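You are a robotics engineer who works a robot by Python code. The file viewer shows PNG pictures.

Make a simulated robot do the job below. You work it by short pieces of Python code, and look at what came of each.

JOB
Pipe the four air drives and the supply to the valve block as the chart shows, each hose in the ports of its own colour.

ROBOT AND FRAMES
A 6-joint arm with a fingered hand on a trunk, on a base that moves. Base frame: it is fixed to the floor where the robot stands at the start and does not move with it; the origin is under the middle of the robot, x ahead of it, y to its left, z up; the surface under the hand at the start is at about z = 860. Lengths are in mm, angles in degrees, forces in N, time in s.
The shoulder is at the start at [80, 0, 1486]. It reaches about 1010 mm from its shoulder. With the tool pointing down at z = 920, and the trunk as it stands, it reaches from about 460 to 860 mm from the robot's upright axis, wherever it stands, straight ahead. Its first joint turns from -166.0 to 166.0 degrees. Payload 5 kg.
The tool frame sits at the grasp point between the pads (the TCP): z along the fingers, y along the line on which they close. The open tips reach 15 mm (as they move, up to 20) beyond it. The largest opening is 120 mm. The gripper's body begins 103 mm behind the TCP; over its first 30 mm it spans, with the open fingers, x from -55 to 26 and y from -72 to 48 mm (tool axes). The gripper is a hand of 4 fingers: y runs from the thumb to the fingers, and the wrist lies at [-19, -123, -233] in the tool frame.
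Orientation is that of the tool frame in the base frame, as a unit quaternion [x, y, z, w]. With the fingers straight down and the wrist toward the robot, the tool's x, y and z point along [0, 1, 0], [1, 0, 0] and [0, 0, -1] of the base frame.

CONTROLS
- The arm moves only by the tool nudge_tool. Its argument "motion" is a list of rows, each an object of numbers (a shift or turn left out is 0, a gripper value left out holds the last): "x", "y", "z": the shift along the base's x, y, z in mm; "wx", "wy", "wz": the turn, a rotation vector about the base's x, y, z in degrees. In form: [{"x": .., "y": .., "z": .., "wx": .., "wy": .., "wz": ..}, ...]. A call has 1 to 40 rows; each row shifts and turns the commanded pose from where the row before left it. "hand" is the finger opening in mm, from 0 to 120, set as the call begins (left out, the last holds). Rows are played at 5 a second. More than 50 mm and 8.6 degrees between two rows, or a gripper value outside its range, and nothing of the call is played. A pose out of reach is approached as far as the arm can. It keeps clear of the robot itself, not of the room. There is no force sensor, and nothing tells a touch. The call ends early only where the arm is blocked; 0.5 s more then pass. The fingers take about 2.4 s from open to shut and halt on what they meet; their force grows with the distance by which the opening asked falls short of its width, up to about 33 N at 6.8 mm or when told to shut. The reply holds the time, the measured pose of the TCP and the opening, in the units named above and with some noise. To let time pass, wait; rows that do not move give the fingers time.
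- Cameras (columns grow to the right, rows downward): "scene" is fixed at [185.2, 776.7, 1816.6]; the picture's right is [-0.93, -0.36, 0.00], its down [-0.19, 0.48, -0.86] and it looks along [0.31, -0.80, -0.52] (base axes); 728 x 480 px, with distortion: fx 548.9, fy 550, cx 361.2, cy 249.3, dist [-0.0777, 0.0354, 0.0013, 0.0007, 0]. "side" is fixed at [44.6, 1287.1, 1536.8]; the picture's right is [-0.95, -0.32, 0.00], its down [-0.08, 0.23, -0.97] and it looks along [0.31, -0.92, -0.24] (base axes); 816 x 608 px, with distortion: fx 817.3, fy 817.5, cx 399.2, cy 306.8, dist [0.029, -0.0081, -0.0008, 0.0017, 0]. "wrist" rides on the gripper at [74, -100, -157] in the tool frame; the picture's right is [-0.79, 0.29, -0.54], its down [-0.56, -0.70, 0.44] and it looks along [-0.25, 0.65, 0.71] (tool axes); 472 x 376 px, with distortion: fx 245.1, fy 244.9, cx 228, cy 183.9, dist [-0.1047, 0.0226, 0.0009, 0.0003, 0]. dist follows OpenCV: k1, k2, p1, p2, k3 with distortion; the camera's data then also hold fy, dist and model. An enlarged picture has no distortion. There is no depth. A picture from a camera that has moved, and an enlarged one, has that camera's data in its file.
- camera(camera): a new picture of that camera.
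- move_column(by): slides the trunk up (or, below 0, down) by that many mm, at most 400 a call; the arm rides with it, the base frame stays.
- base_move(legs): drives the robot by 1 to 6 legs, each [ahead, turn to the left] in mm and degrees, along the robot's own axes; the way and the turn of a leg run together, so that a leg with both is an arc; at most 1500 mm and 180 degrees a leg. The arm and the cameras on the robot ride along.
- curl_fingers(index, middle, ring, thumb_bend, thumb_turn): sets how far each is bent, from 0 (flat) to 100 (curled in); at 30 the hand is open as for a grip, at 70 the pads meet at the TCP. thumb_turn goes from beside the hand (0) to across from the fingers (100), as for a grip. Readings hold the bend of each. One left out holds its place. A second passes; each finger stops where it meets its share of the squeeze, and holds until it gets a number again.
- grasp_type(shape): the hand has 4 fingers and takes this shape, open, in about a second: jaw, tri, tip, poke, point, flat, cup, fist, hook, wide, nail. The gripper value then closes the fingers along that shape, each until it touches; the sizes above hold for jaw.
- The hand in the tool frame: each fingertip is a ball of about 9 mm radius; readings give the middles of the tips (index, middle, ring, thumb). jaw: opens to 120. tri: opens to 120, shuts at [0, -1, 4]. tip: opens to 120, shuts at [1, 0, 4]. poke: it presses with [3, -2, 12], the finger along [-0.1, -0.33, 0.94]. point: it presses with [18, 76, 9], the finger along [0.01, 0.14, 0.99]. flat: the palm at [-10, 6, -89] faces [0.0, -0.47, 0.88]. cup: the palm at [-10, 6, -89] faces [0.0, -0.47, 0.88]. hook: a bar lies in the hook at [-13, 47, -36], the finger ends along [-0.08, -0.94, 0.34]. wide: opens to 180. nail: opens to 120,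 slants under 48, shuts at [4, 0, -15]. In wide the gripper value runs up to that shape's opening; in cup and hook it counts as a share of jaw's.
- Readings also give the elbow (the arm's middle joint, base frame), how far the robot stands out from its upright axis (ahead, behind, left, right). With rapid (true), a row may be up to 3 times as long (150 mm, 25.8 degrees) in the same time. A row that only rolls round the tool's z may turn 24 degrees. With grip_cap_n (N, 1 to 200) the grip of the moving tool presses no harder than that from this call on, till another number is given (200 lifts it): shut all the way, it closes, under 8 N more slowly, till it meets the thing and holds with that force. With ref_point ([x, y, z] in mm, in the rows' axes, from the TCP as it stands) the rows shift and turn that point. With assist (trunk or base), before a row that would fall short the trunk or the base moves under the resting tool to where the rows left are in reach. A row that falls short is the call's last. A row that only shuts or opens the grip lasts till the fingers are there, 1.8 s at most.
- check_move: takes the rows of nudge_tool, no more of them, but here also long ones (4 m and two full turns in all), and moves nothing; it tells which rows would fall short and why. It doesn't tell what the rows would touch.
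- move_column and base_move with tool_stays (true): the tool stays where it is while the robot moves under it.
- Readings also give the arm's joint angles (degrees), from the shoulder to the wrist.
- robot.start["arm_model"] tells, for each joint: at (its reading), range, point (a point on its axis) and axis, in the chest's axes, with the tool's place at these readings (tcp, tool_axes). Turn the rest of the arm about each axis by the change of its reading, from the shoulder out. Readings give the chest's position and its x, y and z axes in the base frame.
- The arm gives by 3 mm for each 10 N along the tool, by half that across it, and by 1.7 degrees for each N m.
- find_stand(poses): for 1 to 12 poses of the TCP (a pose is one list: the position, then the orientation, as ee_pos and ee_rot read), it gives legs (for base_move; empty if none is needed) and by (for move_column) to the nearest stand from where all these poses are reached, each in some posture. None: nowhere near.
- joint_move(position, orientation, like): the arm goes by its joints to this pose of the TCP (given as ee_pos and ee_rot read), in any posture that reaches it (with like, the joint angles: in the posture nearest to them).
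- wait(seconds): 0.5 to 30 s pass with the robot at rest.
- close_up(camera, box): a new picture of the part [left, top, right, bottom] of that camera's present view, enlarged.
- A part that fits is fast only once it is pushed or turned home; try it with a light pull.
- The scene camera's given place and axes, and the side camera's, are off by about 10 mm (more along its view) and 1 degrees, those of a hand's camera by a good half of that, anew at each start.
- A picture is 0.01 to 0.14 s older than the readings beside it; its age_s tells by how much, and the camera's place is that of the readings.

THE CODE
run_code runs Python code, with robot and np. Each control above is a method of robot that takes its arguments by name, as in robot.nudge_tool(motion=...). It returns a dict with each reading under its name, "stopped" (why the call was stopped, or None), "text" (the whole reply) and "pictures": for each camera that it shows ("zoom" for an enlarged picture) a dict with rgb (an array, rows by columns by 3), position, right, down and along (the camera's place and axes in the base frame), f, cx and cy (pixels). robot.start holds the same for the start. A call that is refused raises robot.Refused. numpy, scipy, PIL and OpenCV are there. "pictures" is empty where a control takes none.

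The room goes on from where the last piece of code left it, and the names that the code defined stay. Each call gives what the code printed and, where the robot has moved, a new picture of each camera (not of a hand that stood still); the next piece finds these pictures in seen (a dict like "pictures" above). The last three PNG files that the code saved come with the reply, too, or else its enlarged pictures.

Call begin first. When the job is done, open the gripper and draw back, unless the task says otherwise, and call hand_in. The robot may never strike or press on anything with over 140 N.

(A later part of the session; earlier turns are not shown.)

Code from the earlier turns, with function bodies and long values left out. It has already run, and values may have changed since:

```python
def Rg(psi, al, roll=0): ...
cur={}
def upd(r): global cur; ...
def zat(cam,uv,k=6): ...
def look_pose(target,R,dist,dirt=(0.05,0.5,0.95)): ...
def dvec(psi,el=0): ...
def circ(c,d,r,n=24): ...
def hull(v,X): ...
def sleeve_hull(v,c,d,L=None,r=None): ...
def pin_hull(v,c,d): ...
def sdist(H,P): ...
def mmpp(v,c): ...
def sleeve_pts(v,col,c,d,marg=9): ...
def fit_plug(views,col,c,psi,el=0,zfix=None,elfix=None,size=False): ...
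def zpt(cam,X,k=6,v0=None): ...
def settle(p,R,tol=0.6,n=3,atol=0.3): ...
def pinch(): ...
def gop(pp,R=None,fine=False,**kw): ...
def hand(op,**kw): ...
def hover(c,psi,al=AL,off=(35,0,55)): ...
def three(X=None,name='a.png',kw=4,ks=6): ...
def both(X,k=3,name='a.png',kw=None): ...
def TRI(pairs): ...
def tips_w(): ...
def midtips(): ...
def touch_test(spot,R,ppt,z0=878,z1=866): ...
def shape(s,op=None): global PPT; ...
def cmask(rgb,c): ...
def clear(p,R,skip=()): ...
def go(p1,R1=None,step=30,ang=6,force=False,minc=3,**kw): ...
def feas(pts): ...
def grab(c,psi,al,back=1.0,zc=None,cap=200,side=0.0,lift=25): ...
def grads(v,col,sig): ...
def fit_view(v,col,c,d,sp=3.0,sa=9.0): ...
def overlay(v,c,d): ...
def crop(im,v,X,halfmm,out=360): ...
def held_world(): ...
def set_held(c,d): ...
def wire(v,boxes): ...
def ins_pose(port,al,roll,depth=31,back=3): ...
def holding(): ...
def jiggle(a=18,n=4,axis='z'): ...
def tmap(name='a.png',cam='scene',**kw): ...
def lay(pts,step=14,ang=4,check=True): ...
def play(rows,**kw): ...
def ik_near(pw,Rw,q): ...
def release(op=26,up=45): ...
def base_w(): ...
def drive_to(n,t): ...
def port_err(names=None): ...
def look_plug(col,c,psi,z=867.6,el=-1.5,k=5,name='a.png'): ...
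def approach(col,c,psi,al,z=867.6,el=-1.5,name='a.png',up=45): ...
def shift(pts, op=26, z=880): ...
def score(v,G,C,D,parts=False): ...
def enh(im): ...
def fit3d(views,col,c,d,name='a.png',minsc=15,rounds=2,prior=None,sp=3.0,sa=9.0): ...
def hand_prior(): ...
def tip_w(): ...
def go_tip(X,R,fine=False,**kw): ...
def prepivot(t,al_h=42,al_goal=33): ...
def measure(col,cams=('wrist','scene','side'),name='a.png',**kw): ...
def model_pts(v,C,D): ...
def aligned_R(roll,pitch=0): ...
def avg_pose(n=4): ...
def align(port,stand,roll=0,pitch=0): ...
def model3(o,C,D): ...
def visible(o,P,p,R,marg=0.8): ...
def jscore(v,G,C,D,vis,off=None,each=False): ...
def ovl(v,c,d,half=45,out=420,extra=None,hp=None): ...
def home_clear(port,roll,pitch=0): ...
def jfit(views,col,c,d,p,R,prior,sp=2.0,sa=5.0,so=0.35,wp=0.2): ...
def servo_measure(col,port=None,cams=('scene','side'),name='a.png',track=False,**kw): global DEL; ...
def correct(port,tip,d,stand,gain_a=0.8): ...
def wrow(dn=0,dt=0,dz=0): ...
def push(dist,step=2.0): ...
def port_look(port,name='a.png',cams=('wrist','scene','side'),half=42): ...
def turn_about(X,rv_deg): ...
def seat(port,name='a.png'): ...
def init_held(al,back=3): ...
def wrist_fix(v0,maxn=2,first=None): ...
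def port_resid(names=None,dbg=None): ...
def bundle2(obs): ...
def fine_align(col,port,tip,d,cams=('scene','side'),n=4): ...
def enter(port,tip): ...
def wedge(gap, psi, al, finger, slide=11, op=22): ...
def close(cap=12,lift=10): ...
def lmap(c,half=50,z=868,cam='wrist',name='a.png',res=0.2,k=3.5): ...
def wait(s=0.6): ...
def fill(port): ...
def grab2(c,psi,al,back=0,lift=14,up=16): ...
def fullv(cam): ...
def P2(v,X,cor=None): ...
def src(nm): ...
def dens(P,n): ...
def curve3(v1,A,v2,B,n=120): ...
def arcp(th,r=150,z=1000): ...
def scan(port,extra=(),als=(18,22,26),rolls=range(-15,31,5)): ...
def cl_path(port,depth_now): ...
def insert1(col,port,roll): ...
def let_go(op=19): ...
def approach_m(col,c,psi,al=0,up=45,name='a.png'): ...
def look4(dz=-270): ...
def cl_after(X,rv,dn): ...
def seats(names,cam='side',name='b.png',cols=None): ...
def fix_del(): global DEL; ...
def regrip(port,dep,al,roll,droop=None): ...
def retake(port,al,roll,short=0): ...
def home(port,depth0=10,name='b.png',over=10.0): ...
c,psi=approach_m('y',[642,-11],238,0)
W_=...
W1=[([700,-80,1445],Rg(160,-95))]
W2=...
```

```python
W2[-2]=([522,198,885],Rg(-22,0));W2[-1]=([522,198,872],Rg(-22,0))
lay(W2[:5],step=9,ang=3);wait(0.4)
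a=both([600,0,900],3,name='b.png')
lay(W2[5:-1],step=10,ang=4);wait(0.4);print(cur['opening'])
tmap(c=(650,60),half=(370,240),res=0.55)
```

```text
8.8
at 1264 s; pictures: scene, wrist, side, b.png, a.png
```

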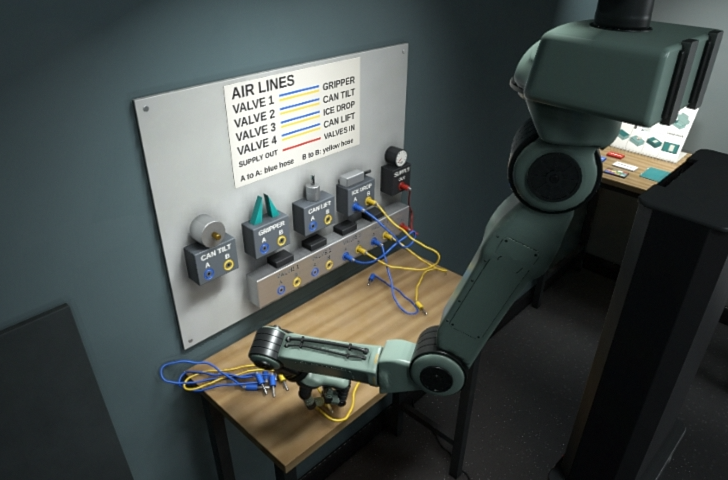

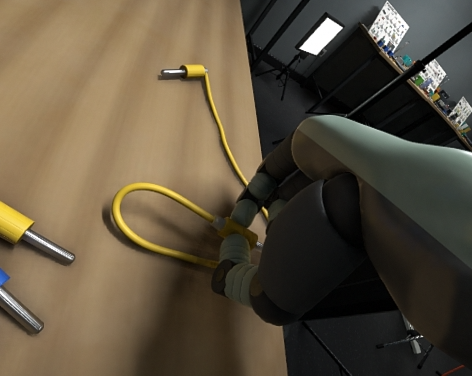

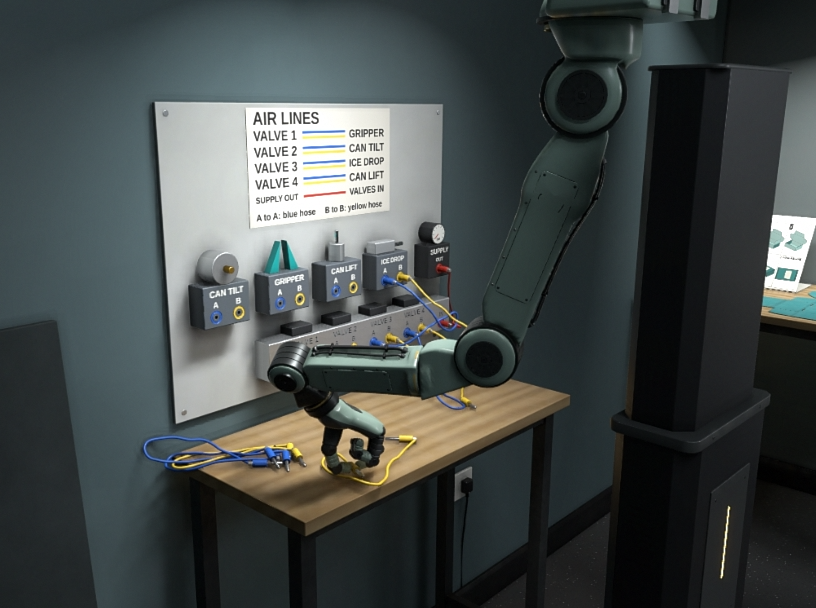

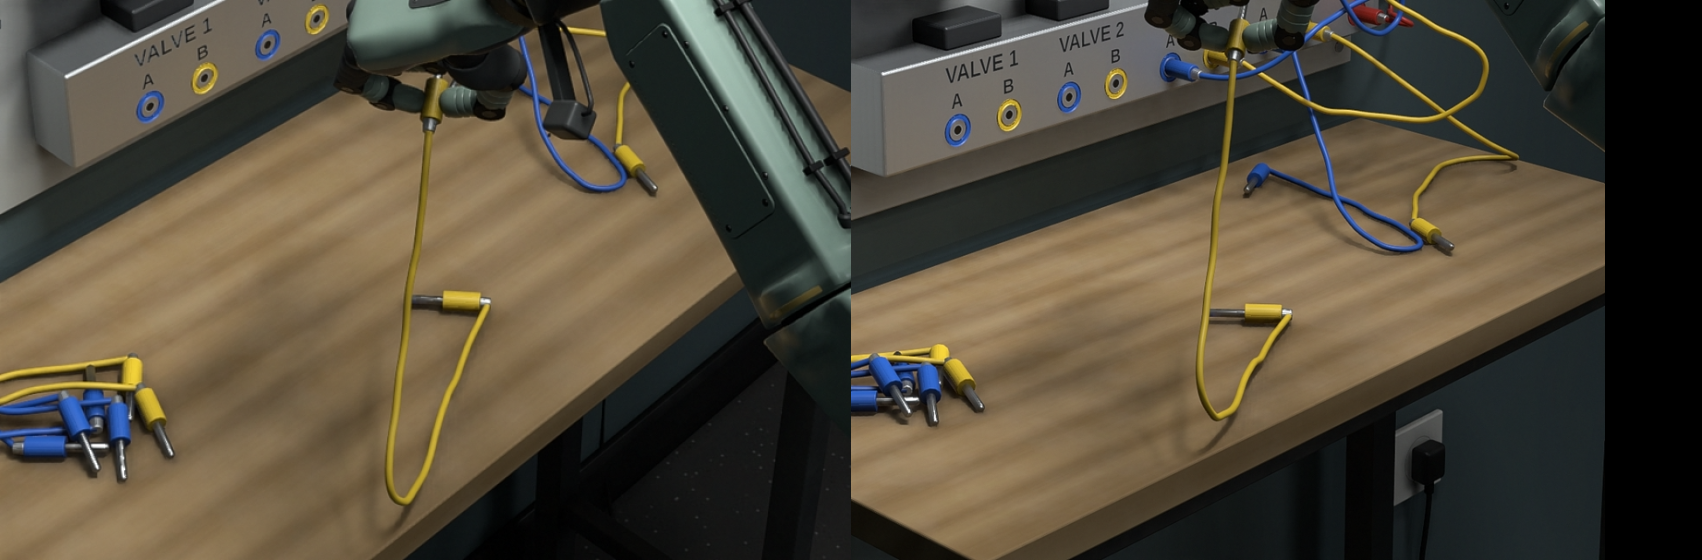

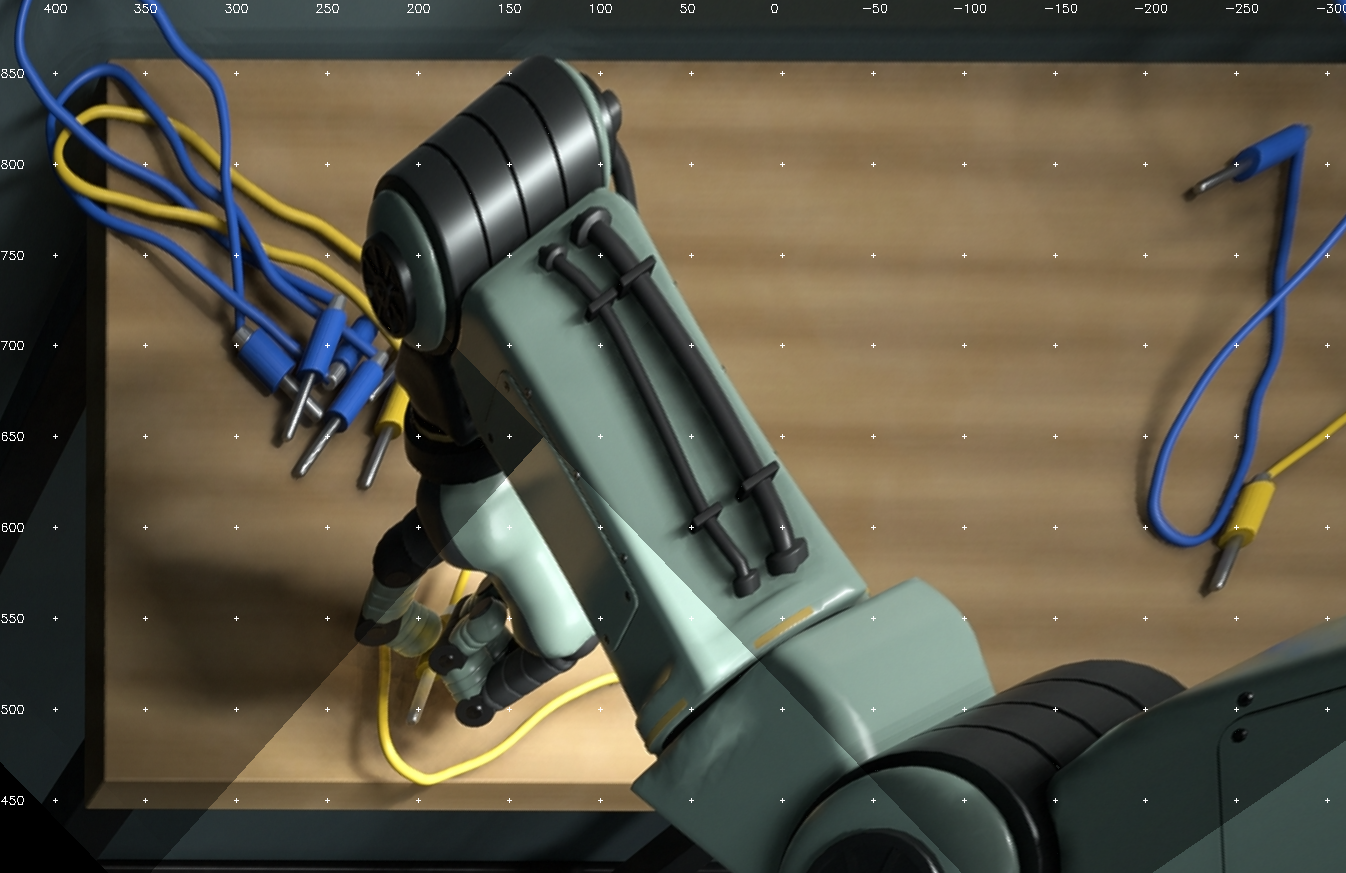

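```python
W_=[([545,205,960],Rg(5,0)),([560,240,1070],Rg(35,-5)),([570,310,1110],Rg(40,-8)),([570,370,1040],Rg(20,0))]
feas(W_+[([560,330,930],Rg(5,0)),([555,300,872],Rg(0,0))])
lay(W_,step=10,ang=4);wait(0.6);print(cur['opening'])
a=both([560,200,930],2.6)
```

```text
[545 205 960] margin 1 jump 6 [ -31.    7.    0.   93.  -37. -113.  103.] (57.3, 'rPIP', 'table')
[ 560  240 1070] margin 0 jump 6 [ -34.    9.    0.  111.  -42. -115.   66.] (137.2, 'rPIP', 'table')
[ 570  310 1110] margin -6 jump 3 [ -41.   18.    0.  105.  -45. -121.   62.] (172.4, 'iMCP', 'shaft')
[ 570  370 1040] margin -6 jump 9 [ -46.   21.    0.   87.  -39. -119.   98.] (181.9, 'iMCP', 'shaft')
[560 330 930] margin -3 jump 5 [ -42.   20.    0.   71.  -32. -111.  119.] (88.2, 'rPIP', 'table')
[555 300 872] margin 6 jump 3 [ -39.   20.    0.   61.  -29. -104.  127.] (30.2, 'rPIP', 'table')
Traceback (most recent call last):
  File "code170", line 3, in <module>
    lay(W_,step=10,ang=4);wait(0.6);print(cur['opening'])
    ~~~^^^^^^^^^^^^^^^^^^
  File "code39", line 7, in lay
    if mm<0.2 or jm>25 or cl[0]<min(3,clear(p0,R0)[0]-1): raise Exception('lay infeasible %s %s %s'%(mm,jm,cl))
                                                          ^^^^^^^^^^^^^^^^^^^^^^^^^^^^^^^^^^^^^^^^^^^^^^^^^^^^^
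Exception: lay infeasible -6.190350844865165 3.8976617962236446 (51.6, 'rPIP', 'table')
at 1264 s; pictures: none, as the robot has not moved
```

```python
W_=[([540,205,940],Rg(20,0)),([555,240,1060],Rg(75,-8)),([565,310,1090],Rg(90,-12)),([565,380,1030],Rg(70,-3)),([560,385,950],Rg(40,0))]
feas(W_+[([555,350,900],Rg(12,0)),([555,300,872],Rg(0,0))])
lay(W_,step=10,ang=4);wait(0.6);print(cur['opening'])
a=both([560,200,930],2.6)
```

```text
[540 205 940] margin 2 jump 5 [ -32.    2.    0.   97.  -37. -103.   93.] (49.1, 'rPIP', 'table')
[ 555  240 1060] margin 13 jump 6 [-30.  -1.   0. 121. -30. -95.  32.] (111.0, 'rPIP', 'table')
[ 565  310 1090] margin 19 jump 4 [-37.   5.   0. 119. -29. -96.  21.] (177.5, 'rMCP', 'shaft')
[ 565  380 1030] margin 19 jump 8 [-45.   9.   0. 104. -34. -95.  54.] (184.2, 'iPIP', 'tilt')
[560 385 950] margin 16 jump 6 [-48.  14.   0.  82. -37. -99.  91.] (108.2, 'rPIP', 'table')
[555 350 900] margin 10 jump 5 [ -45.   20.    0.   66.  -32. -105.  118.] (58.2, 'rPIP', 'table')
[555 300 872] margin 11 jump 3 [ -39.   20.    0.   61.  -29. -104.  127.] (30.2, 'rPIP', 'table')
8.4
at 1277 s; pictures: scene, wrist, side, a.png
```

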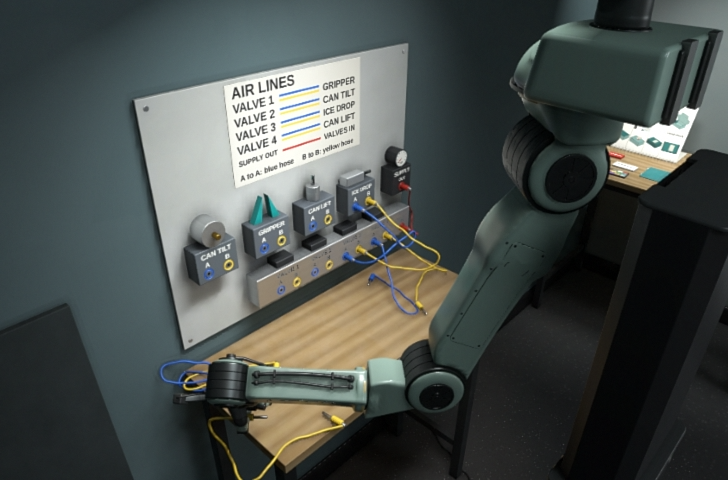

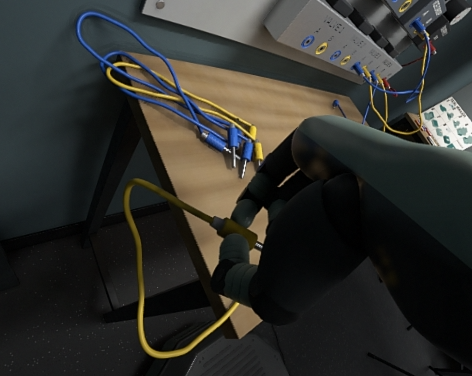

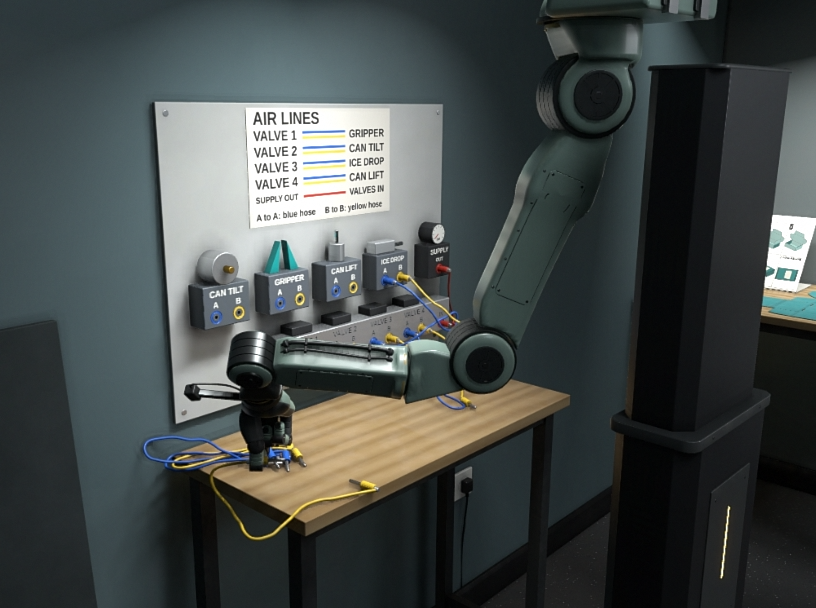

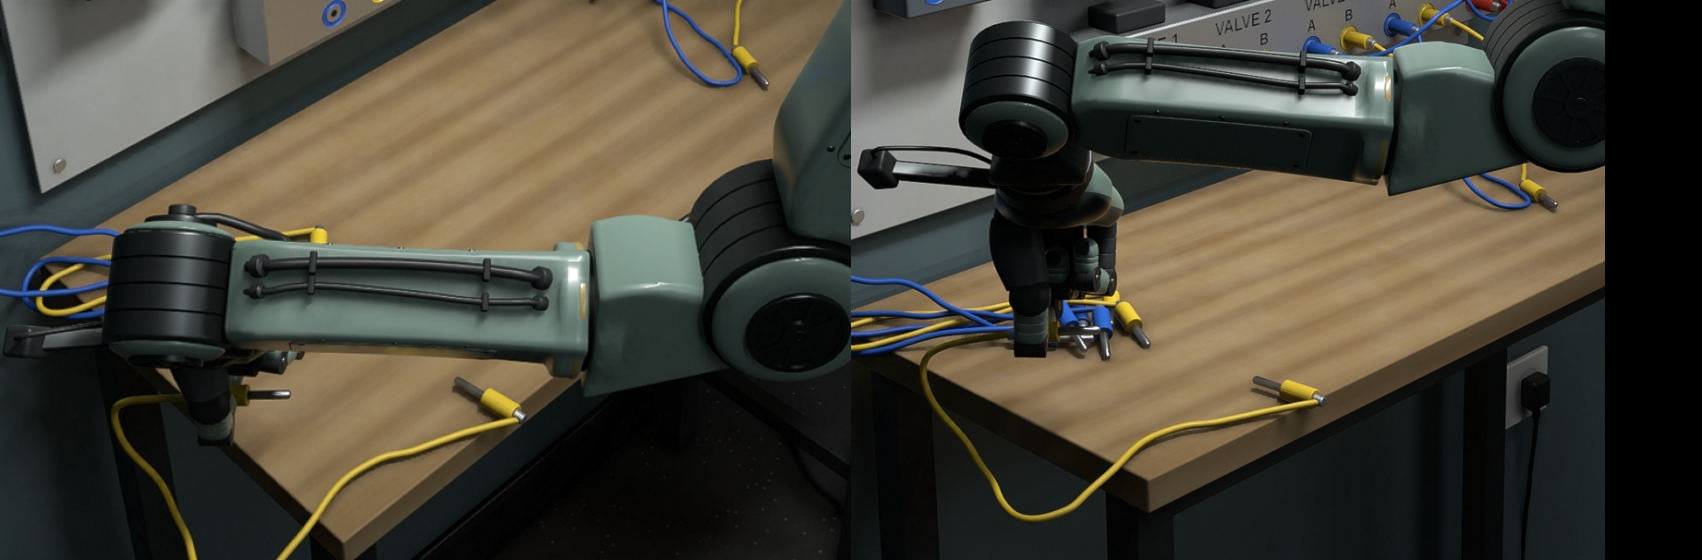

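```python
W_=[([570,340,1020],Rg(70,-5)),([585,270,1120],Rg(110,-35)),([600,220,1250],Rg(140,-70)),([610,190,1360],Rg(150,-88)),([630,170,1450],Rg(155,-95))]
W1=[([690,90,1445],Rg(165,-95))]
W2=[([690,90,1418],Rg(165,-95)),([665,85,1395],Rg(168,-92)),([630,70,1340],Rg(168,-85)),([590,40,1220],Rg(160,-60)),([580,10,1090],Rg(150,-30)),([585,-10,970],Rg(142,-8)),([590,-20,890],Rg(138,0))]
feas(W_+W1+W2+[([590,-20,872],Rg(138,0))])
lay(W_,step=12,ang=4);lay(W1,step=7,ang=3);wait(3);print(cur['opening'])
a=both([660,100,1000],2.4)
```

```text
[ 570  340 1020] margin 16 jump 7 [-41.   6.   0. 105. -34. -94.  50.] (121.9, 'rPIP', 'table')
[ 585  270 1120] margin 21 jump 7 [-37.   4.   0. 121. -37. -90.  -9.] (160.5, 'rMCP', 'shaft')
[ 600  220 1250] margin 8 jump 7 [-32.  -6.   0. 139. -34. -66. -53.] (158.2, 'rPIP', 'shaft')
[ 610  190 1360] margin -1 jump 8 [-20.  -5.   0. 148. -14. -56. -80.] (179.6, 'iPIP', 'shaft')
[ 630  170 1450] margin -5 jump 5 [-10.   7.   0. 152.   4. -65. -94.] (220.3, 'iPIP', 'shaft')
[ 690   90 1445] margin -2 jump 11 [  14.   14.    0.  139.   42.  -65. -111.] (176.2, 'iPIP', 'panel')
[ 690   90 1418] margin 10 jump 4 [  14.   10.    0.  137.   44.  -61. -115.] (176.2, 'iPIP', 'panel')
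[ 665   85 1395] margin 8 jump 3 [  18.    7.    0.  139.   51.  -65. -117.] (190.4, 'iPIP', 'panel')
[ 630   70 1340] margin 7 jump 2 [  23.    0.    0.  140.   55.  -69. -118.] (211.1, 'iPIP', 'griptop')
[ 590   40 1220] margin 6 jump 3 [  26.   -5.    0.  138.   44.  -81. -104.] (214.7, 'rPIP', 'griptop')
[ 580   10 1090] margin 11 jump 4 [ 27.   0.   0. 122.  36. -91. -88.] (187.0, 'rPIP', 'grip')
[585 -10 970] margin 19 jump 6 [ 29.   7.   0.  96.  36. -89. -81.] (133.5, 'rPIP', 'table')
[590 -20 890] margin 26 jump 7 [ 30.  12.   0.  76.  37. -82. -83.] (48.2, 'rPIP', 'table')
[590 -20 872] margin 30 jump 4 [ 30.  12.   0.  72.  37. -79. -85.] (30.2, 'rPIP', 'table')
Traceback (most recent call last):
  File "code172", line 5, in <module>
    lay(W_,step=12,ang=4);lay(W1,step=7,ang=3);wait(3);print(cur['opening'])
    ~~~^^^^^^^^^^^^^^^^^^
  File "code39", line 7, in lay
    if mm<0.2 or jm>25 or cl[0]<min(3,clear(p0,R0)[0]-1): raise Exception('lay infeasible %s %s %s'%(mm,jm,cl))
                                                          ^^^^^^^^^^^^^^^^^^^^^^^^^^^^^^^^^^^^^^^^^^^^^^^^^^^^^
Exception: lay infeasible -4.646756495182871 5.206976746343713 (118.9, 'rPIP', 'table')
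at 1277 s; pictures: none, as the robot has not moved
```

```python
W_=[([570,340,1020],Rg(70,-5)),([595,270,1120],Rg(110,-35)),([630,220,1250],Rg(140,-70)),([660,190,1360],Rg(150,-88)),([680,160,1450],Rg(155,-95))]
W1=[([700,90,1445],Rg(165,-95))]
W2[0]=([700,90,1418],Rg(165,-95));W2[1]=([672,85,1395],Rg(168,-92))
lay(W_,step=12,ang=4);lay(W1,step=7,ang=3);wait(3);print(cur['opening'])
a=both([660,100,1000],2.4)
```

```text
8.1
at 1295 s; pictures: scene, wrist, side, a.png
```

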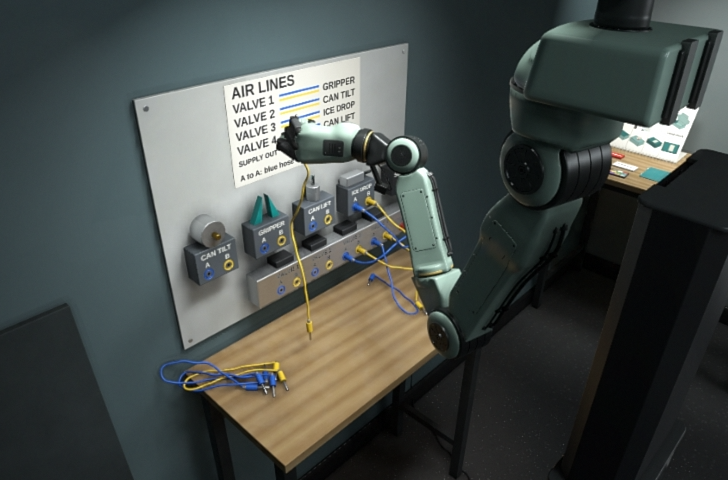

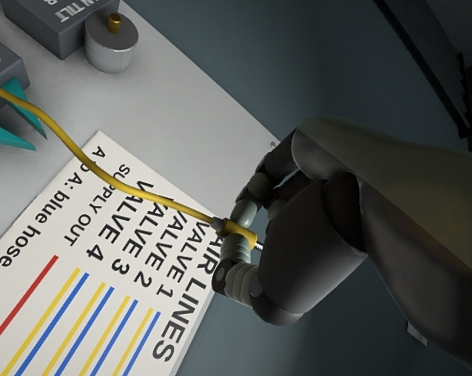

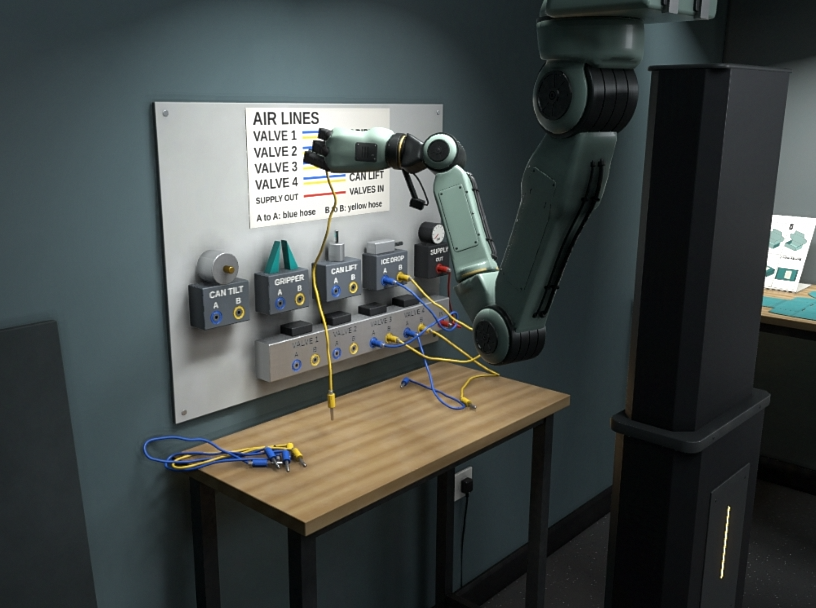

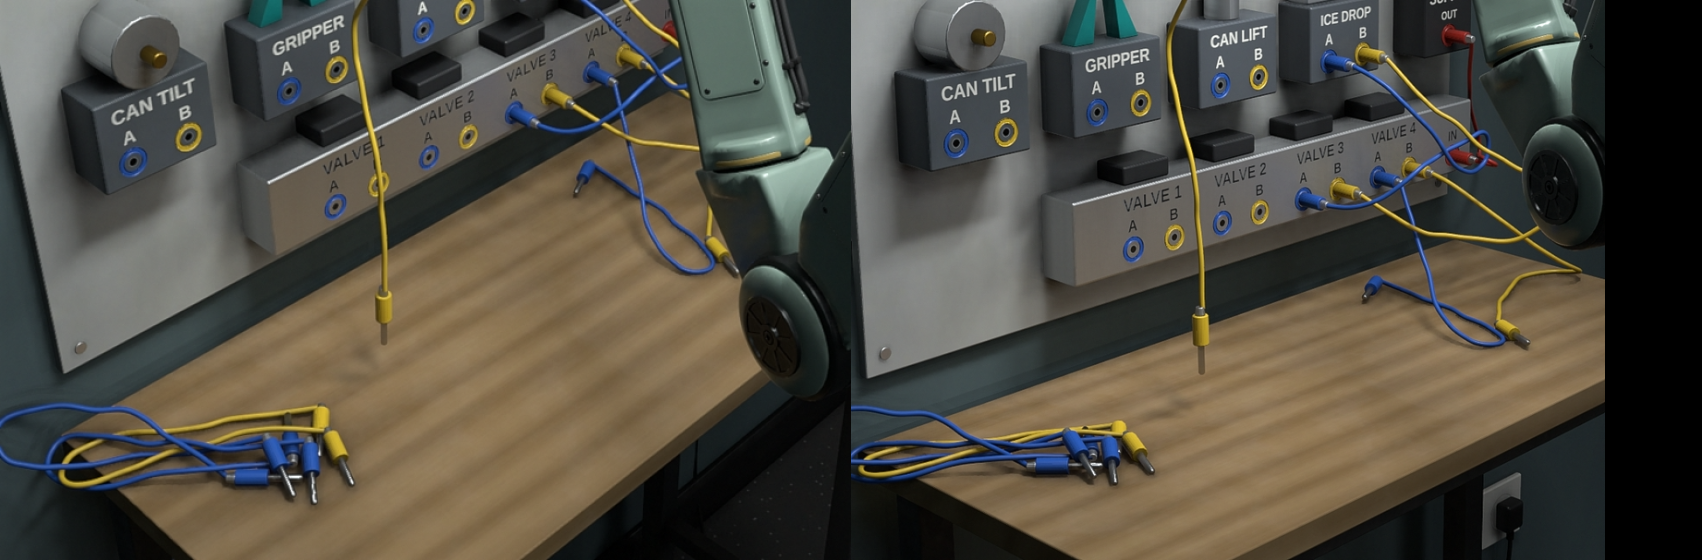

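```python
W1=[([700,90,1440],Rg(195,-95))]
W2=[([700,90,1418],Rg(195,-95)),([672,85,1395],Rg(195,-90)),([635,70,1340],Rg(190,-75)),([595,40,1220],Rg(178,-50)),([580,10,1090],Rg(162,-22)),([585,-10,970],Rg(150,-5)),([590,-20,895],Rg(142,0))]
feas(W1+W2)
lay(W1,step=7,ang=3);wait(1.5)
lay(W2[:5],step=9,ang=3);wait(0.4)
a=both([600,60,920],3,name='b.png')
lay(W2[5:],step=9,ang=3);wait(0.4);print(cur['opening'])
a=both([580,40,880],3)
```

```text
[ 700   90 1440] margin 11 jump 9 [  26.   24.    0.  119.   84.  -81. -129.] (171.8, 'iPIP', 'panel')
[ 700   90 1418] margin 29 jump 3 [  26.   22.    0.  118.   84.  -80. -133.] (172.7, 'tMCP', 'panel')
[ 672   85 1395] margin 25 jump 2 [  28.   19.    0.  122.   83.  -85. -129.] (186.8, 'tMCP', 'panel')
[ 635   70 1340] margin 19 jump 4 [  30.   15.    0.  128.   75.  -94. -117.] (214.8, 'rDIP', 'panel')
[ 595   40 1220] margin 12 jump 4 [  31.    9.    0.  128.   58. -103. -105.] (214.1, 'rPIP', 'griptop')
[ 580   10 1090] margin 11 jump 3 [  28.    8.    0.  114.   42. -104.  -92.] (186.8, 'rPIP', 'grip')
[585 -10 970] margin 12 jump 5 [ 29.  11.   0.  91.  37. -96. -87.] (131.6, 'rPIP', 'table')
[590 -20 895] margin 23 jump 6 [ 30.  13.   0.  75.  37. -85. -86.] (53.2, 'rPIP', 'table')
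7.5
at 1318 s; pictures: scene, wrist, side, b.png, a.png
```

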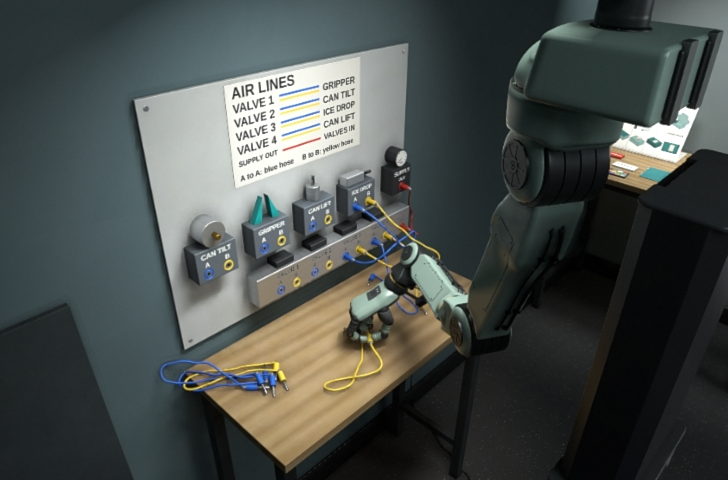

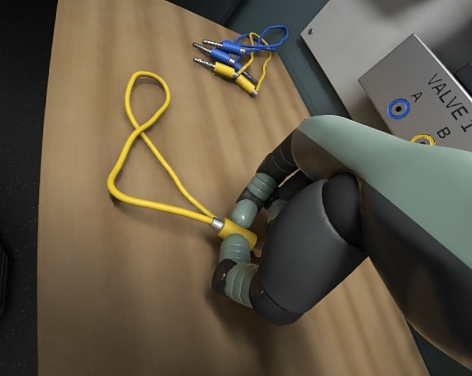

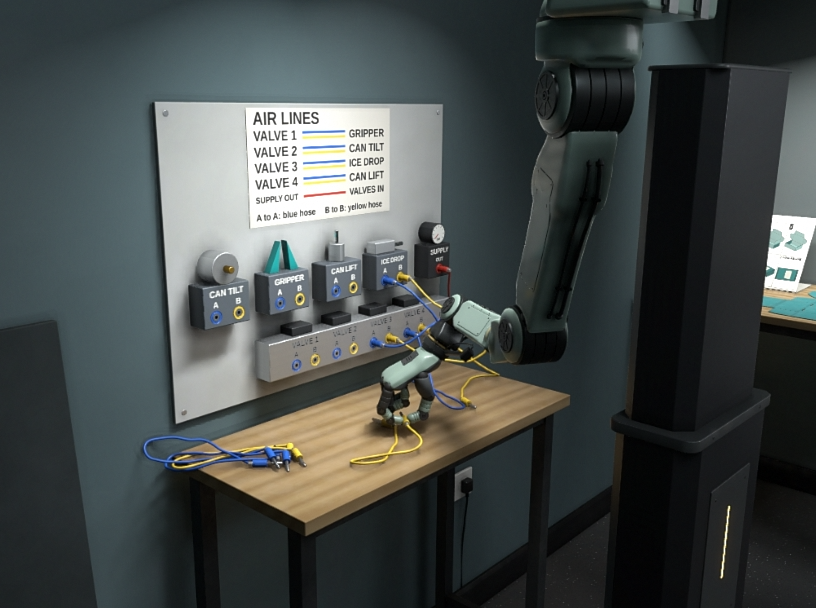

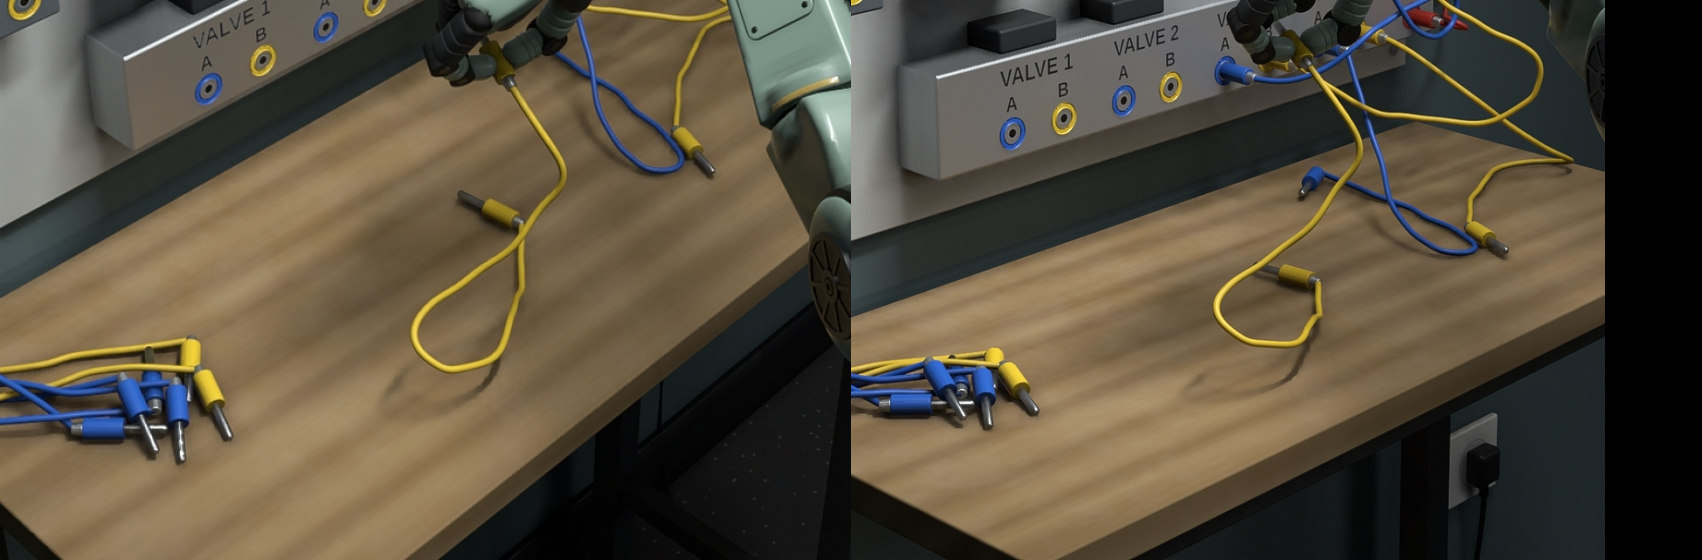

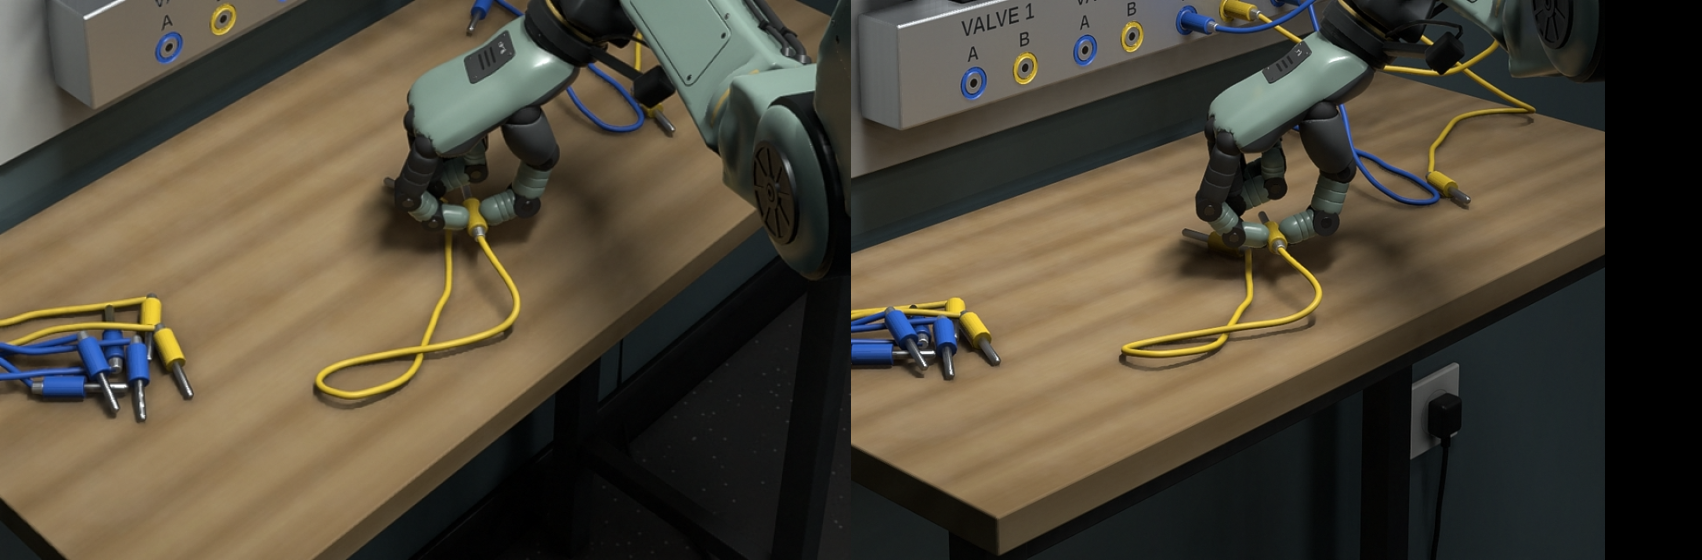

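```python
W_=[([560,-70,895],Rg(138,0)),([550,-125,890],Rg(135,0))]
feas(W_)
lay(W_,step=8,ang=3);wait(0.5);print(cur['opening'])
a=both([580,-20,880],3)
```

```text
[560 -70 895] margin 29 jump 4 [ 37.  12.   0.  76.  37. -86. -89.] (53.2, 'rPIP', 'table')
[ 550 -125  890] margin 28 jump 3 [ 43.  16.   0.  69.  37. -86. -92.] (48.2, 'rPIP', 'table')
7.5
at 1322 s; pictures: scene, wrist, side, a.png
```

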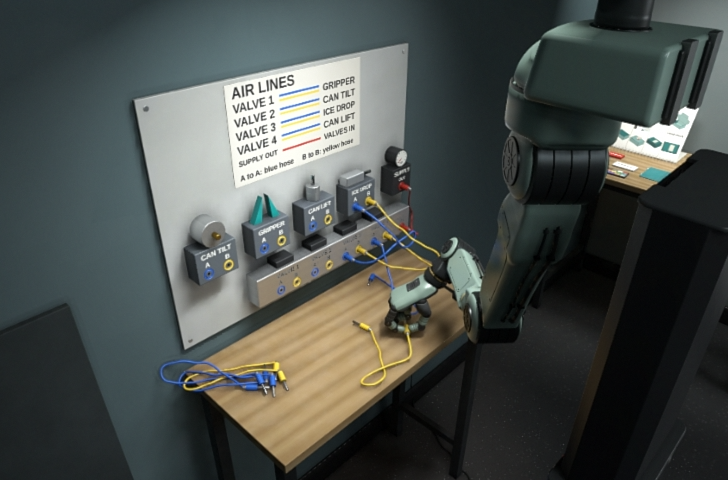

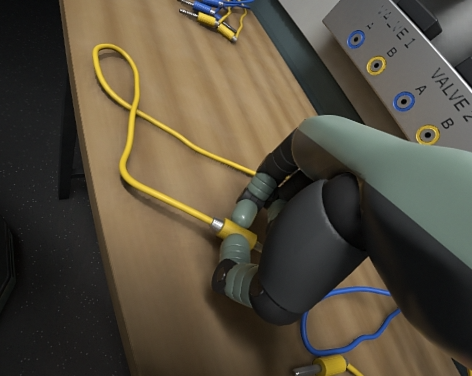

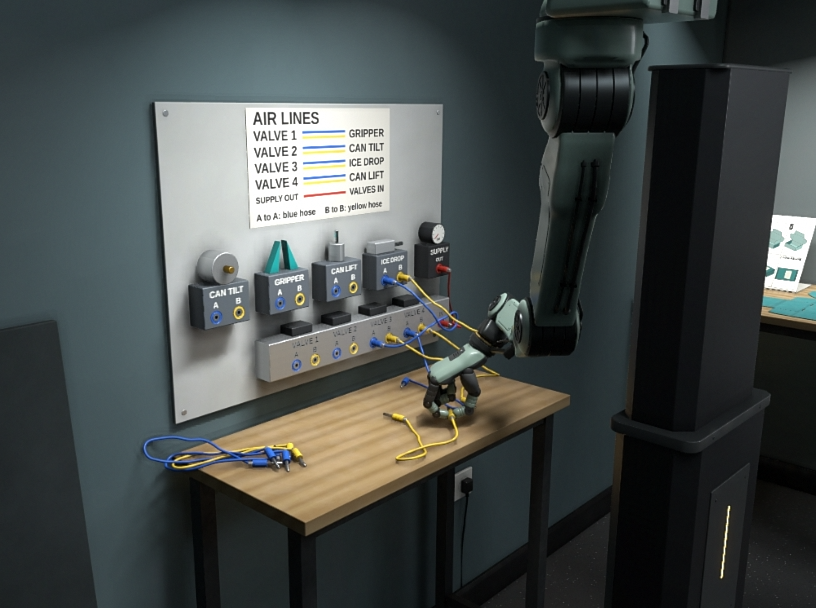

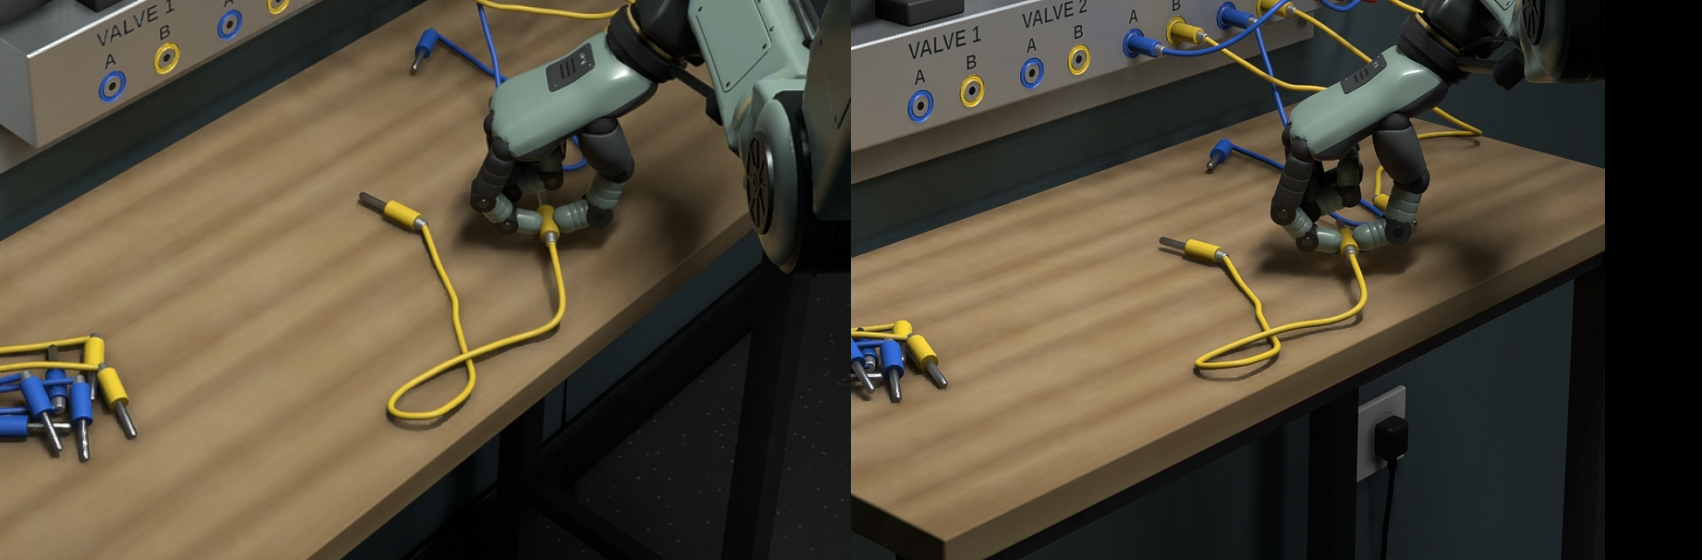

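```python
gop([552,-125,872.5],step=4);wait(0.3)
hand(26,grip_cap_n=200);play([dict(z=12)]*5+[{}])
lay([([580,-100,980],Rg(80,10)),([600,-70,975],Rg(30,18))],step=20,ang=6);wait(0.5)
im=lmap([660,-50],half=70,res=0.22,k=2)
```

```text
opening 26.8 [3.8, 23.1, -15.1] [2.8, -23.3, -17.1]
at 1333 s; pictures: scene, wrist, side, a.png
```

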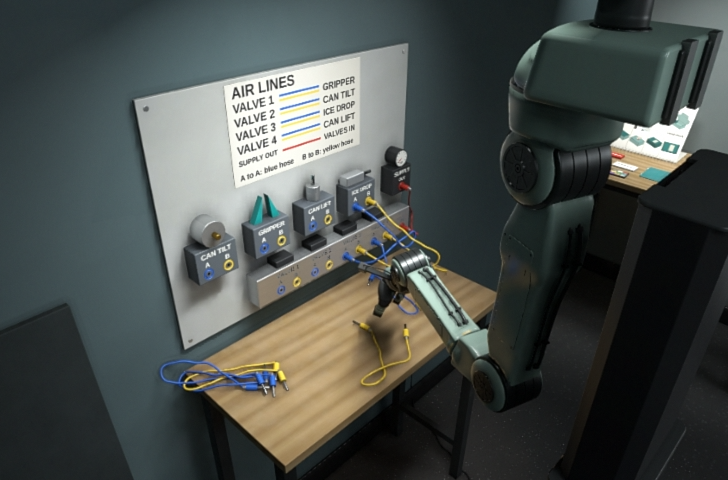

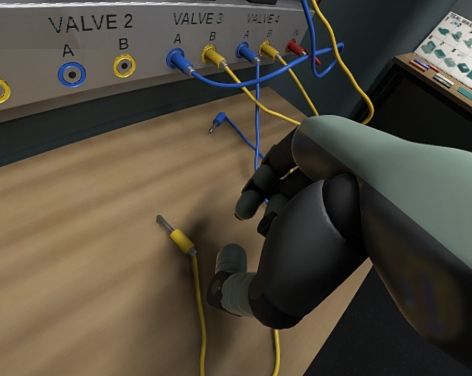

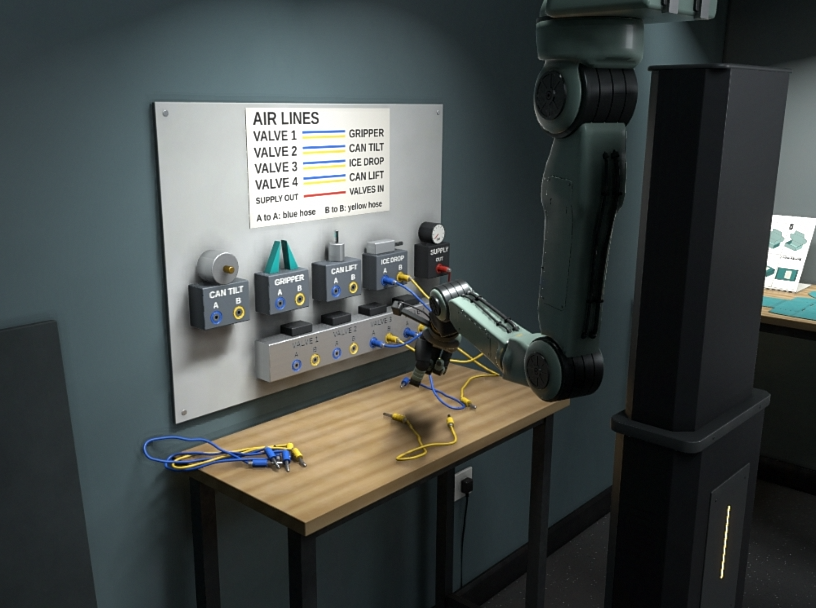

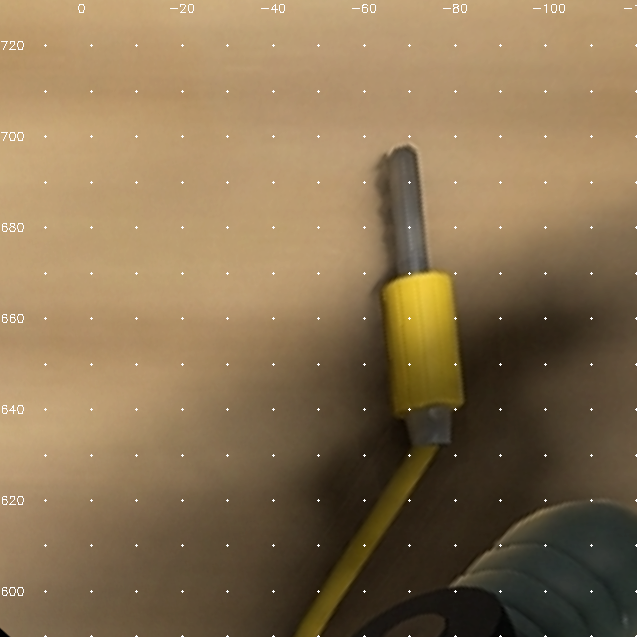

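```python
lay([([610,-70,1000],Rg(20,18))],step=20)
upd(robot.base_move(legs=[[-50,0]]));print(base_w())
c,psi=approach('y',[654,-73],5,22)
W_=[([640,-60,960],Rg(25,25)),([610,-20,1090],Rg(45,40)),([600,20,1230],Rg(50,70)),([600,40,1350],Rg(55,95)),([600,60,1450],Rg(60,105))]
W1=[([545,260,1445],Rg(70,105))]
W2=[([545,260,1418],Rg(70,105)),([546,225,1395],Rg(68,100)),([548,175,1340],Rg(62,90)),([560,90,1230],Rg(50,65)),([590,10,1120],Rg(35,40)),([660,-70,1030],Rg(15,25)),([715,-94,997],Rg(8,21,2))]
feas(W_+W1+W2)
```

```text
(np.float64(11.095662368278537), np.float64(119.49805971901455), np.float64(-1.2409527600453387))
plug [654.  -73.7 867.6   5.3  -1.5] err 0.08
[640 -60 960] margin 23 jump 8 [ 14.   5.   0.  92. -17. -56.  62.] (65.2, 'rPIP', 'table')
[ 610  -20 1090] margin 18 jump 7 [ 25.  -0.   0. 114.  19. -64.  32.] (121.9, 'rPIP', 'table')
[ 600   20 1230] margin 16 jump 5 [ 31.  -2.   0. 123.  48. -63.  36.] (171.5, 'iPIP', 'lift')
[ 600   40 1350] margin 16 jump 4 [ 30.   0.   0. 125.  68. -56.  44.] (187.3, 'iPIP', 'lifttop')
[ 600   60 1450] margin 17 jump 4 [ 28.   7.   0. 130.  68. -55.  59.] (207.0, 'rPIP', 'lifttop')
[ 545  260 1445] margin 6 jump 5 [ -0.  -3.   0. 141.  49. -45.  68.] (222.5, 'iPIP', 'panel')
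[ 545  260 1418] margin 9 jump 6 [ -0.  -6.   0. 138.  54. -42.  61.] (245.4, 'rPIP', 'shaft')
[ 546  225 1395] margin 9 jump 4 [  7.  -7.   0. 138.  57. -48.  56.] (241.9, 'rPIP', 'shaft')
[ 548  175 1340] margin 8 jump 3 [ 15. -10.   0. 137.  56. -53.  49.] (241.4, 'rPIP', 'shaft')
[ 560   90 1230] margin 8 jump 5 [ 22. -10.   0. 134.  36. -62.  43.] (225.5, 'iPIP', 'grip')
[ 590   10 1120] margin 8 jump 7 [ 16.  -5.   0. 124.   3. -67.  52.] (198.6, 'iPIP', 'lift')
[ 660  -70 1030] margin 15 jump 7 [ 11.  10.   0.  97. -24. -70.  72.] (123.7, 'iPIP', 'plugV3A')
[715 -94 997] margin 31 jump 7 [ 10.  21.   0.  77. -28. -70.  81.] (60.7, 'iPIP', 'plugV3A')
at 1338 s; pictures: scene, wrist, side, a.png
```

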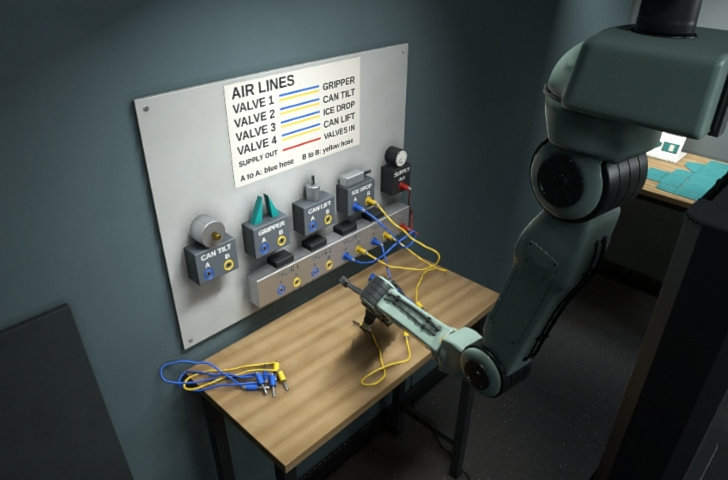

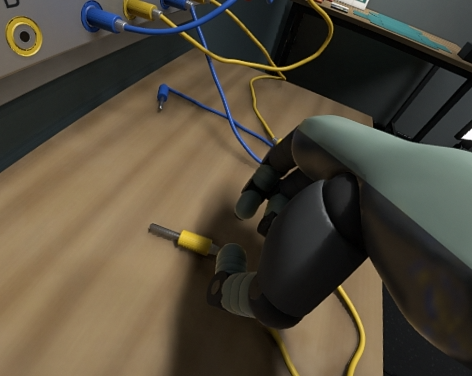

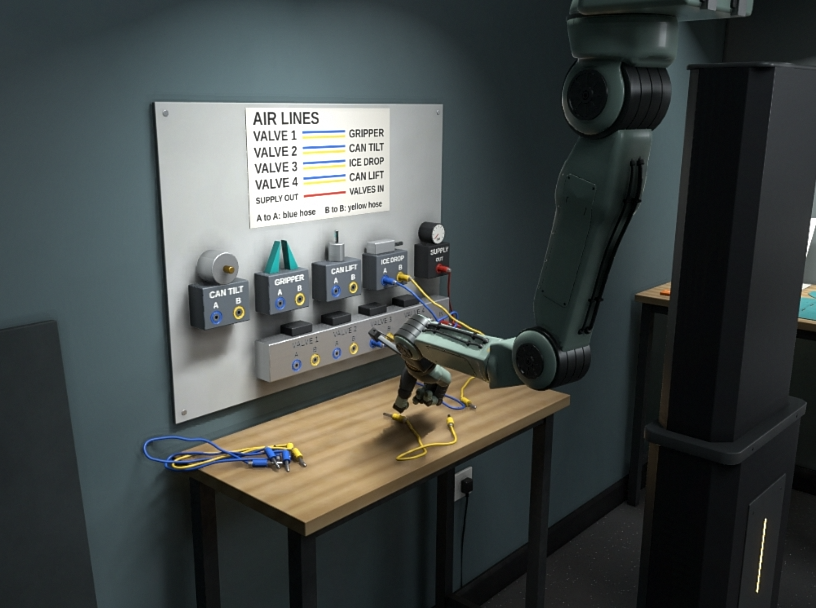

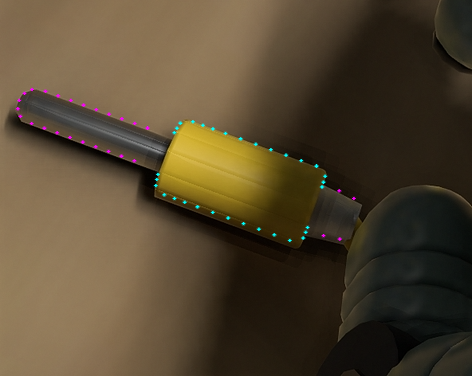

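```python
grab(c,psi,22,back=3,lift=24);init_held(20)
assert holding()
lay(W_,step=12,ang=4);wait(1.5)
a=both([600,40,1000],2.4,name='b.png')
lay(W1,step=7,ang=3);wait(2.5);print(cur['opening'])
a=both([560,200,1050],2.2)
```

```text
down [ 1.9 -0.6  0.5]
closed 6.6 [4.4, 9.7, -14.0] [2.7, -15.4, -17.7]
lifted 6.5 [4.4, 9.7, -14.0] [2.7, -15.4, -17.7]
6.4
at 1371 s; pictures: scene, wrist, side, b.png, a.png
```

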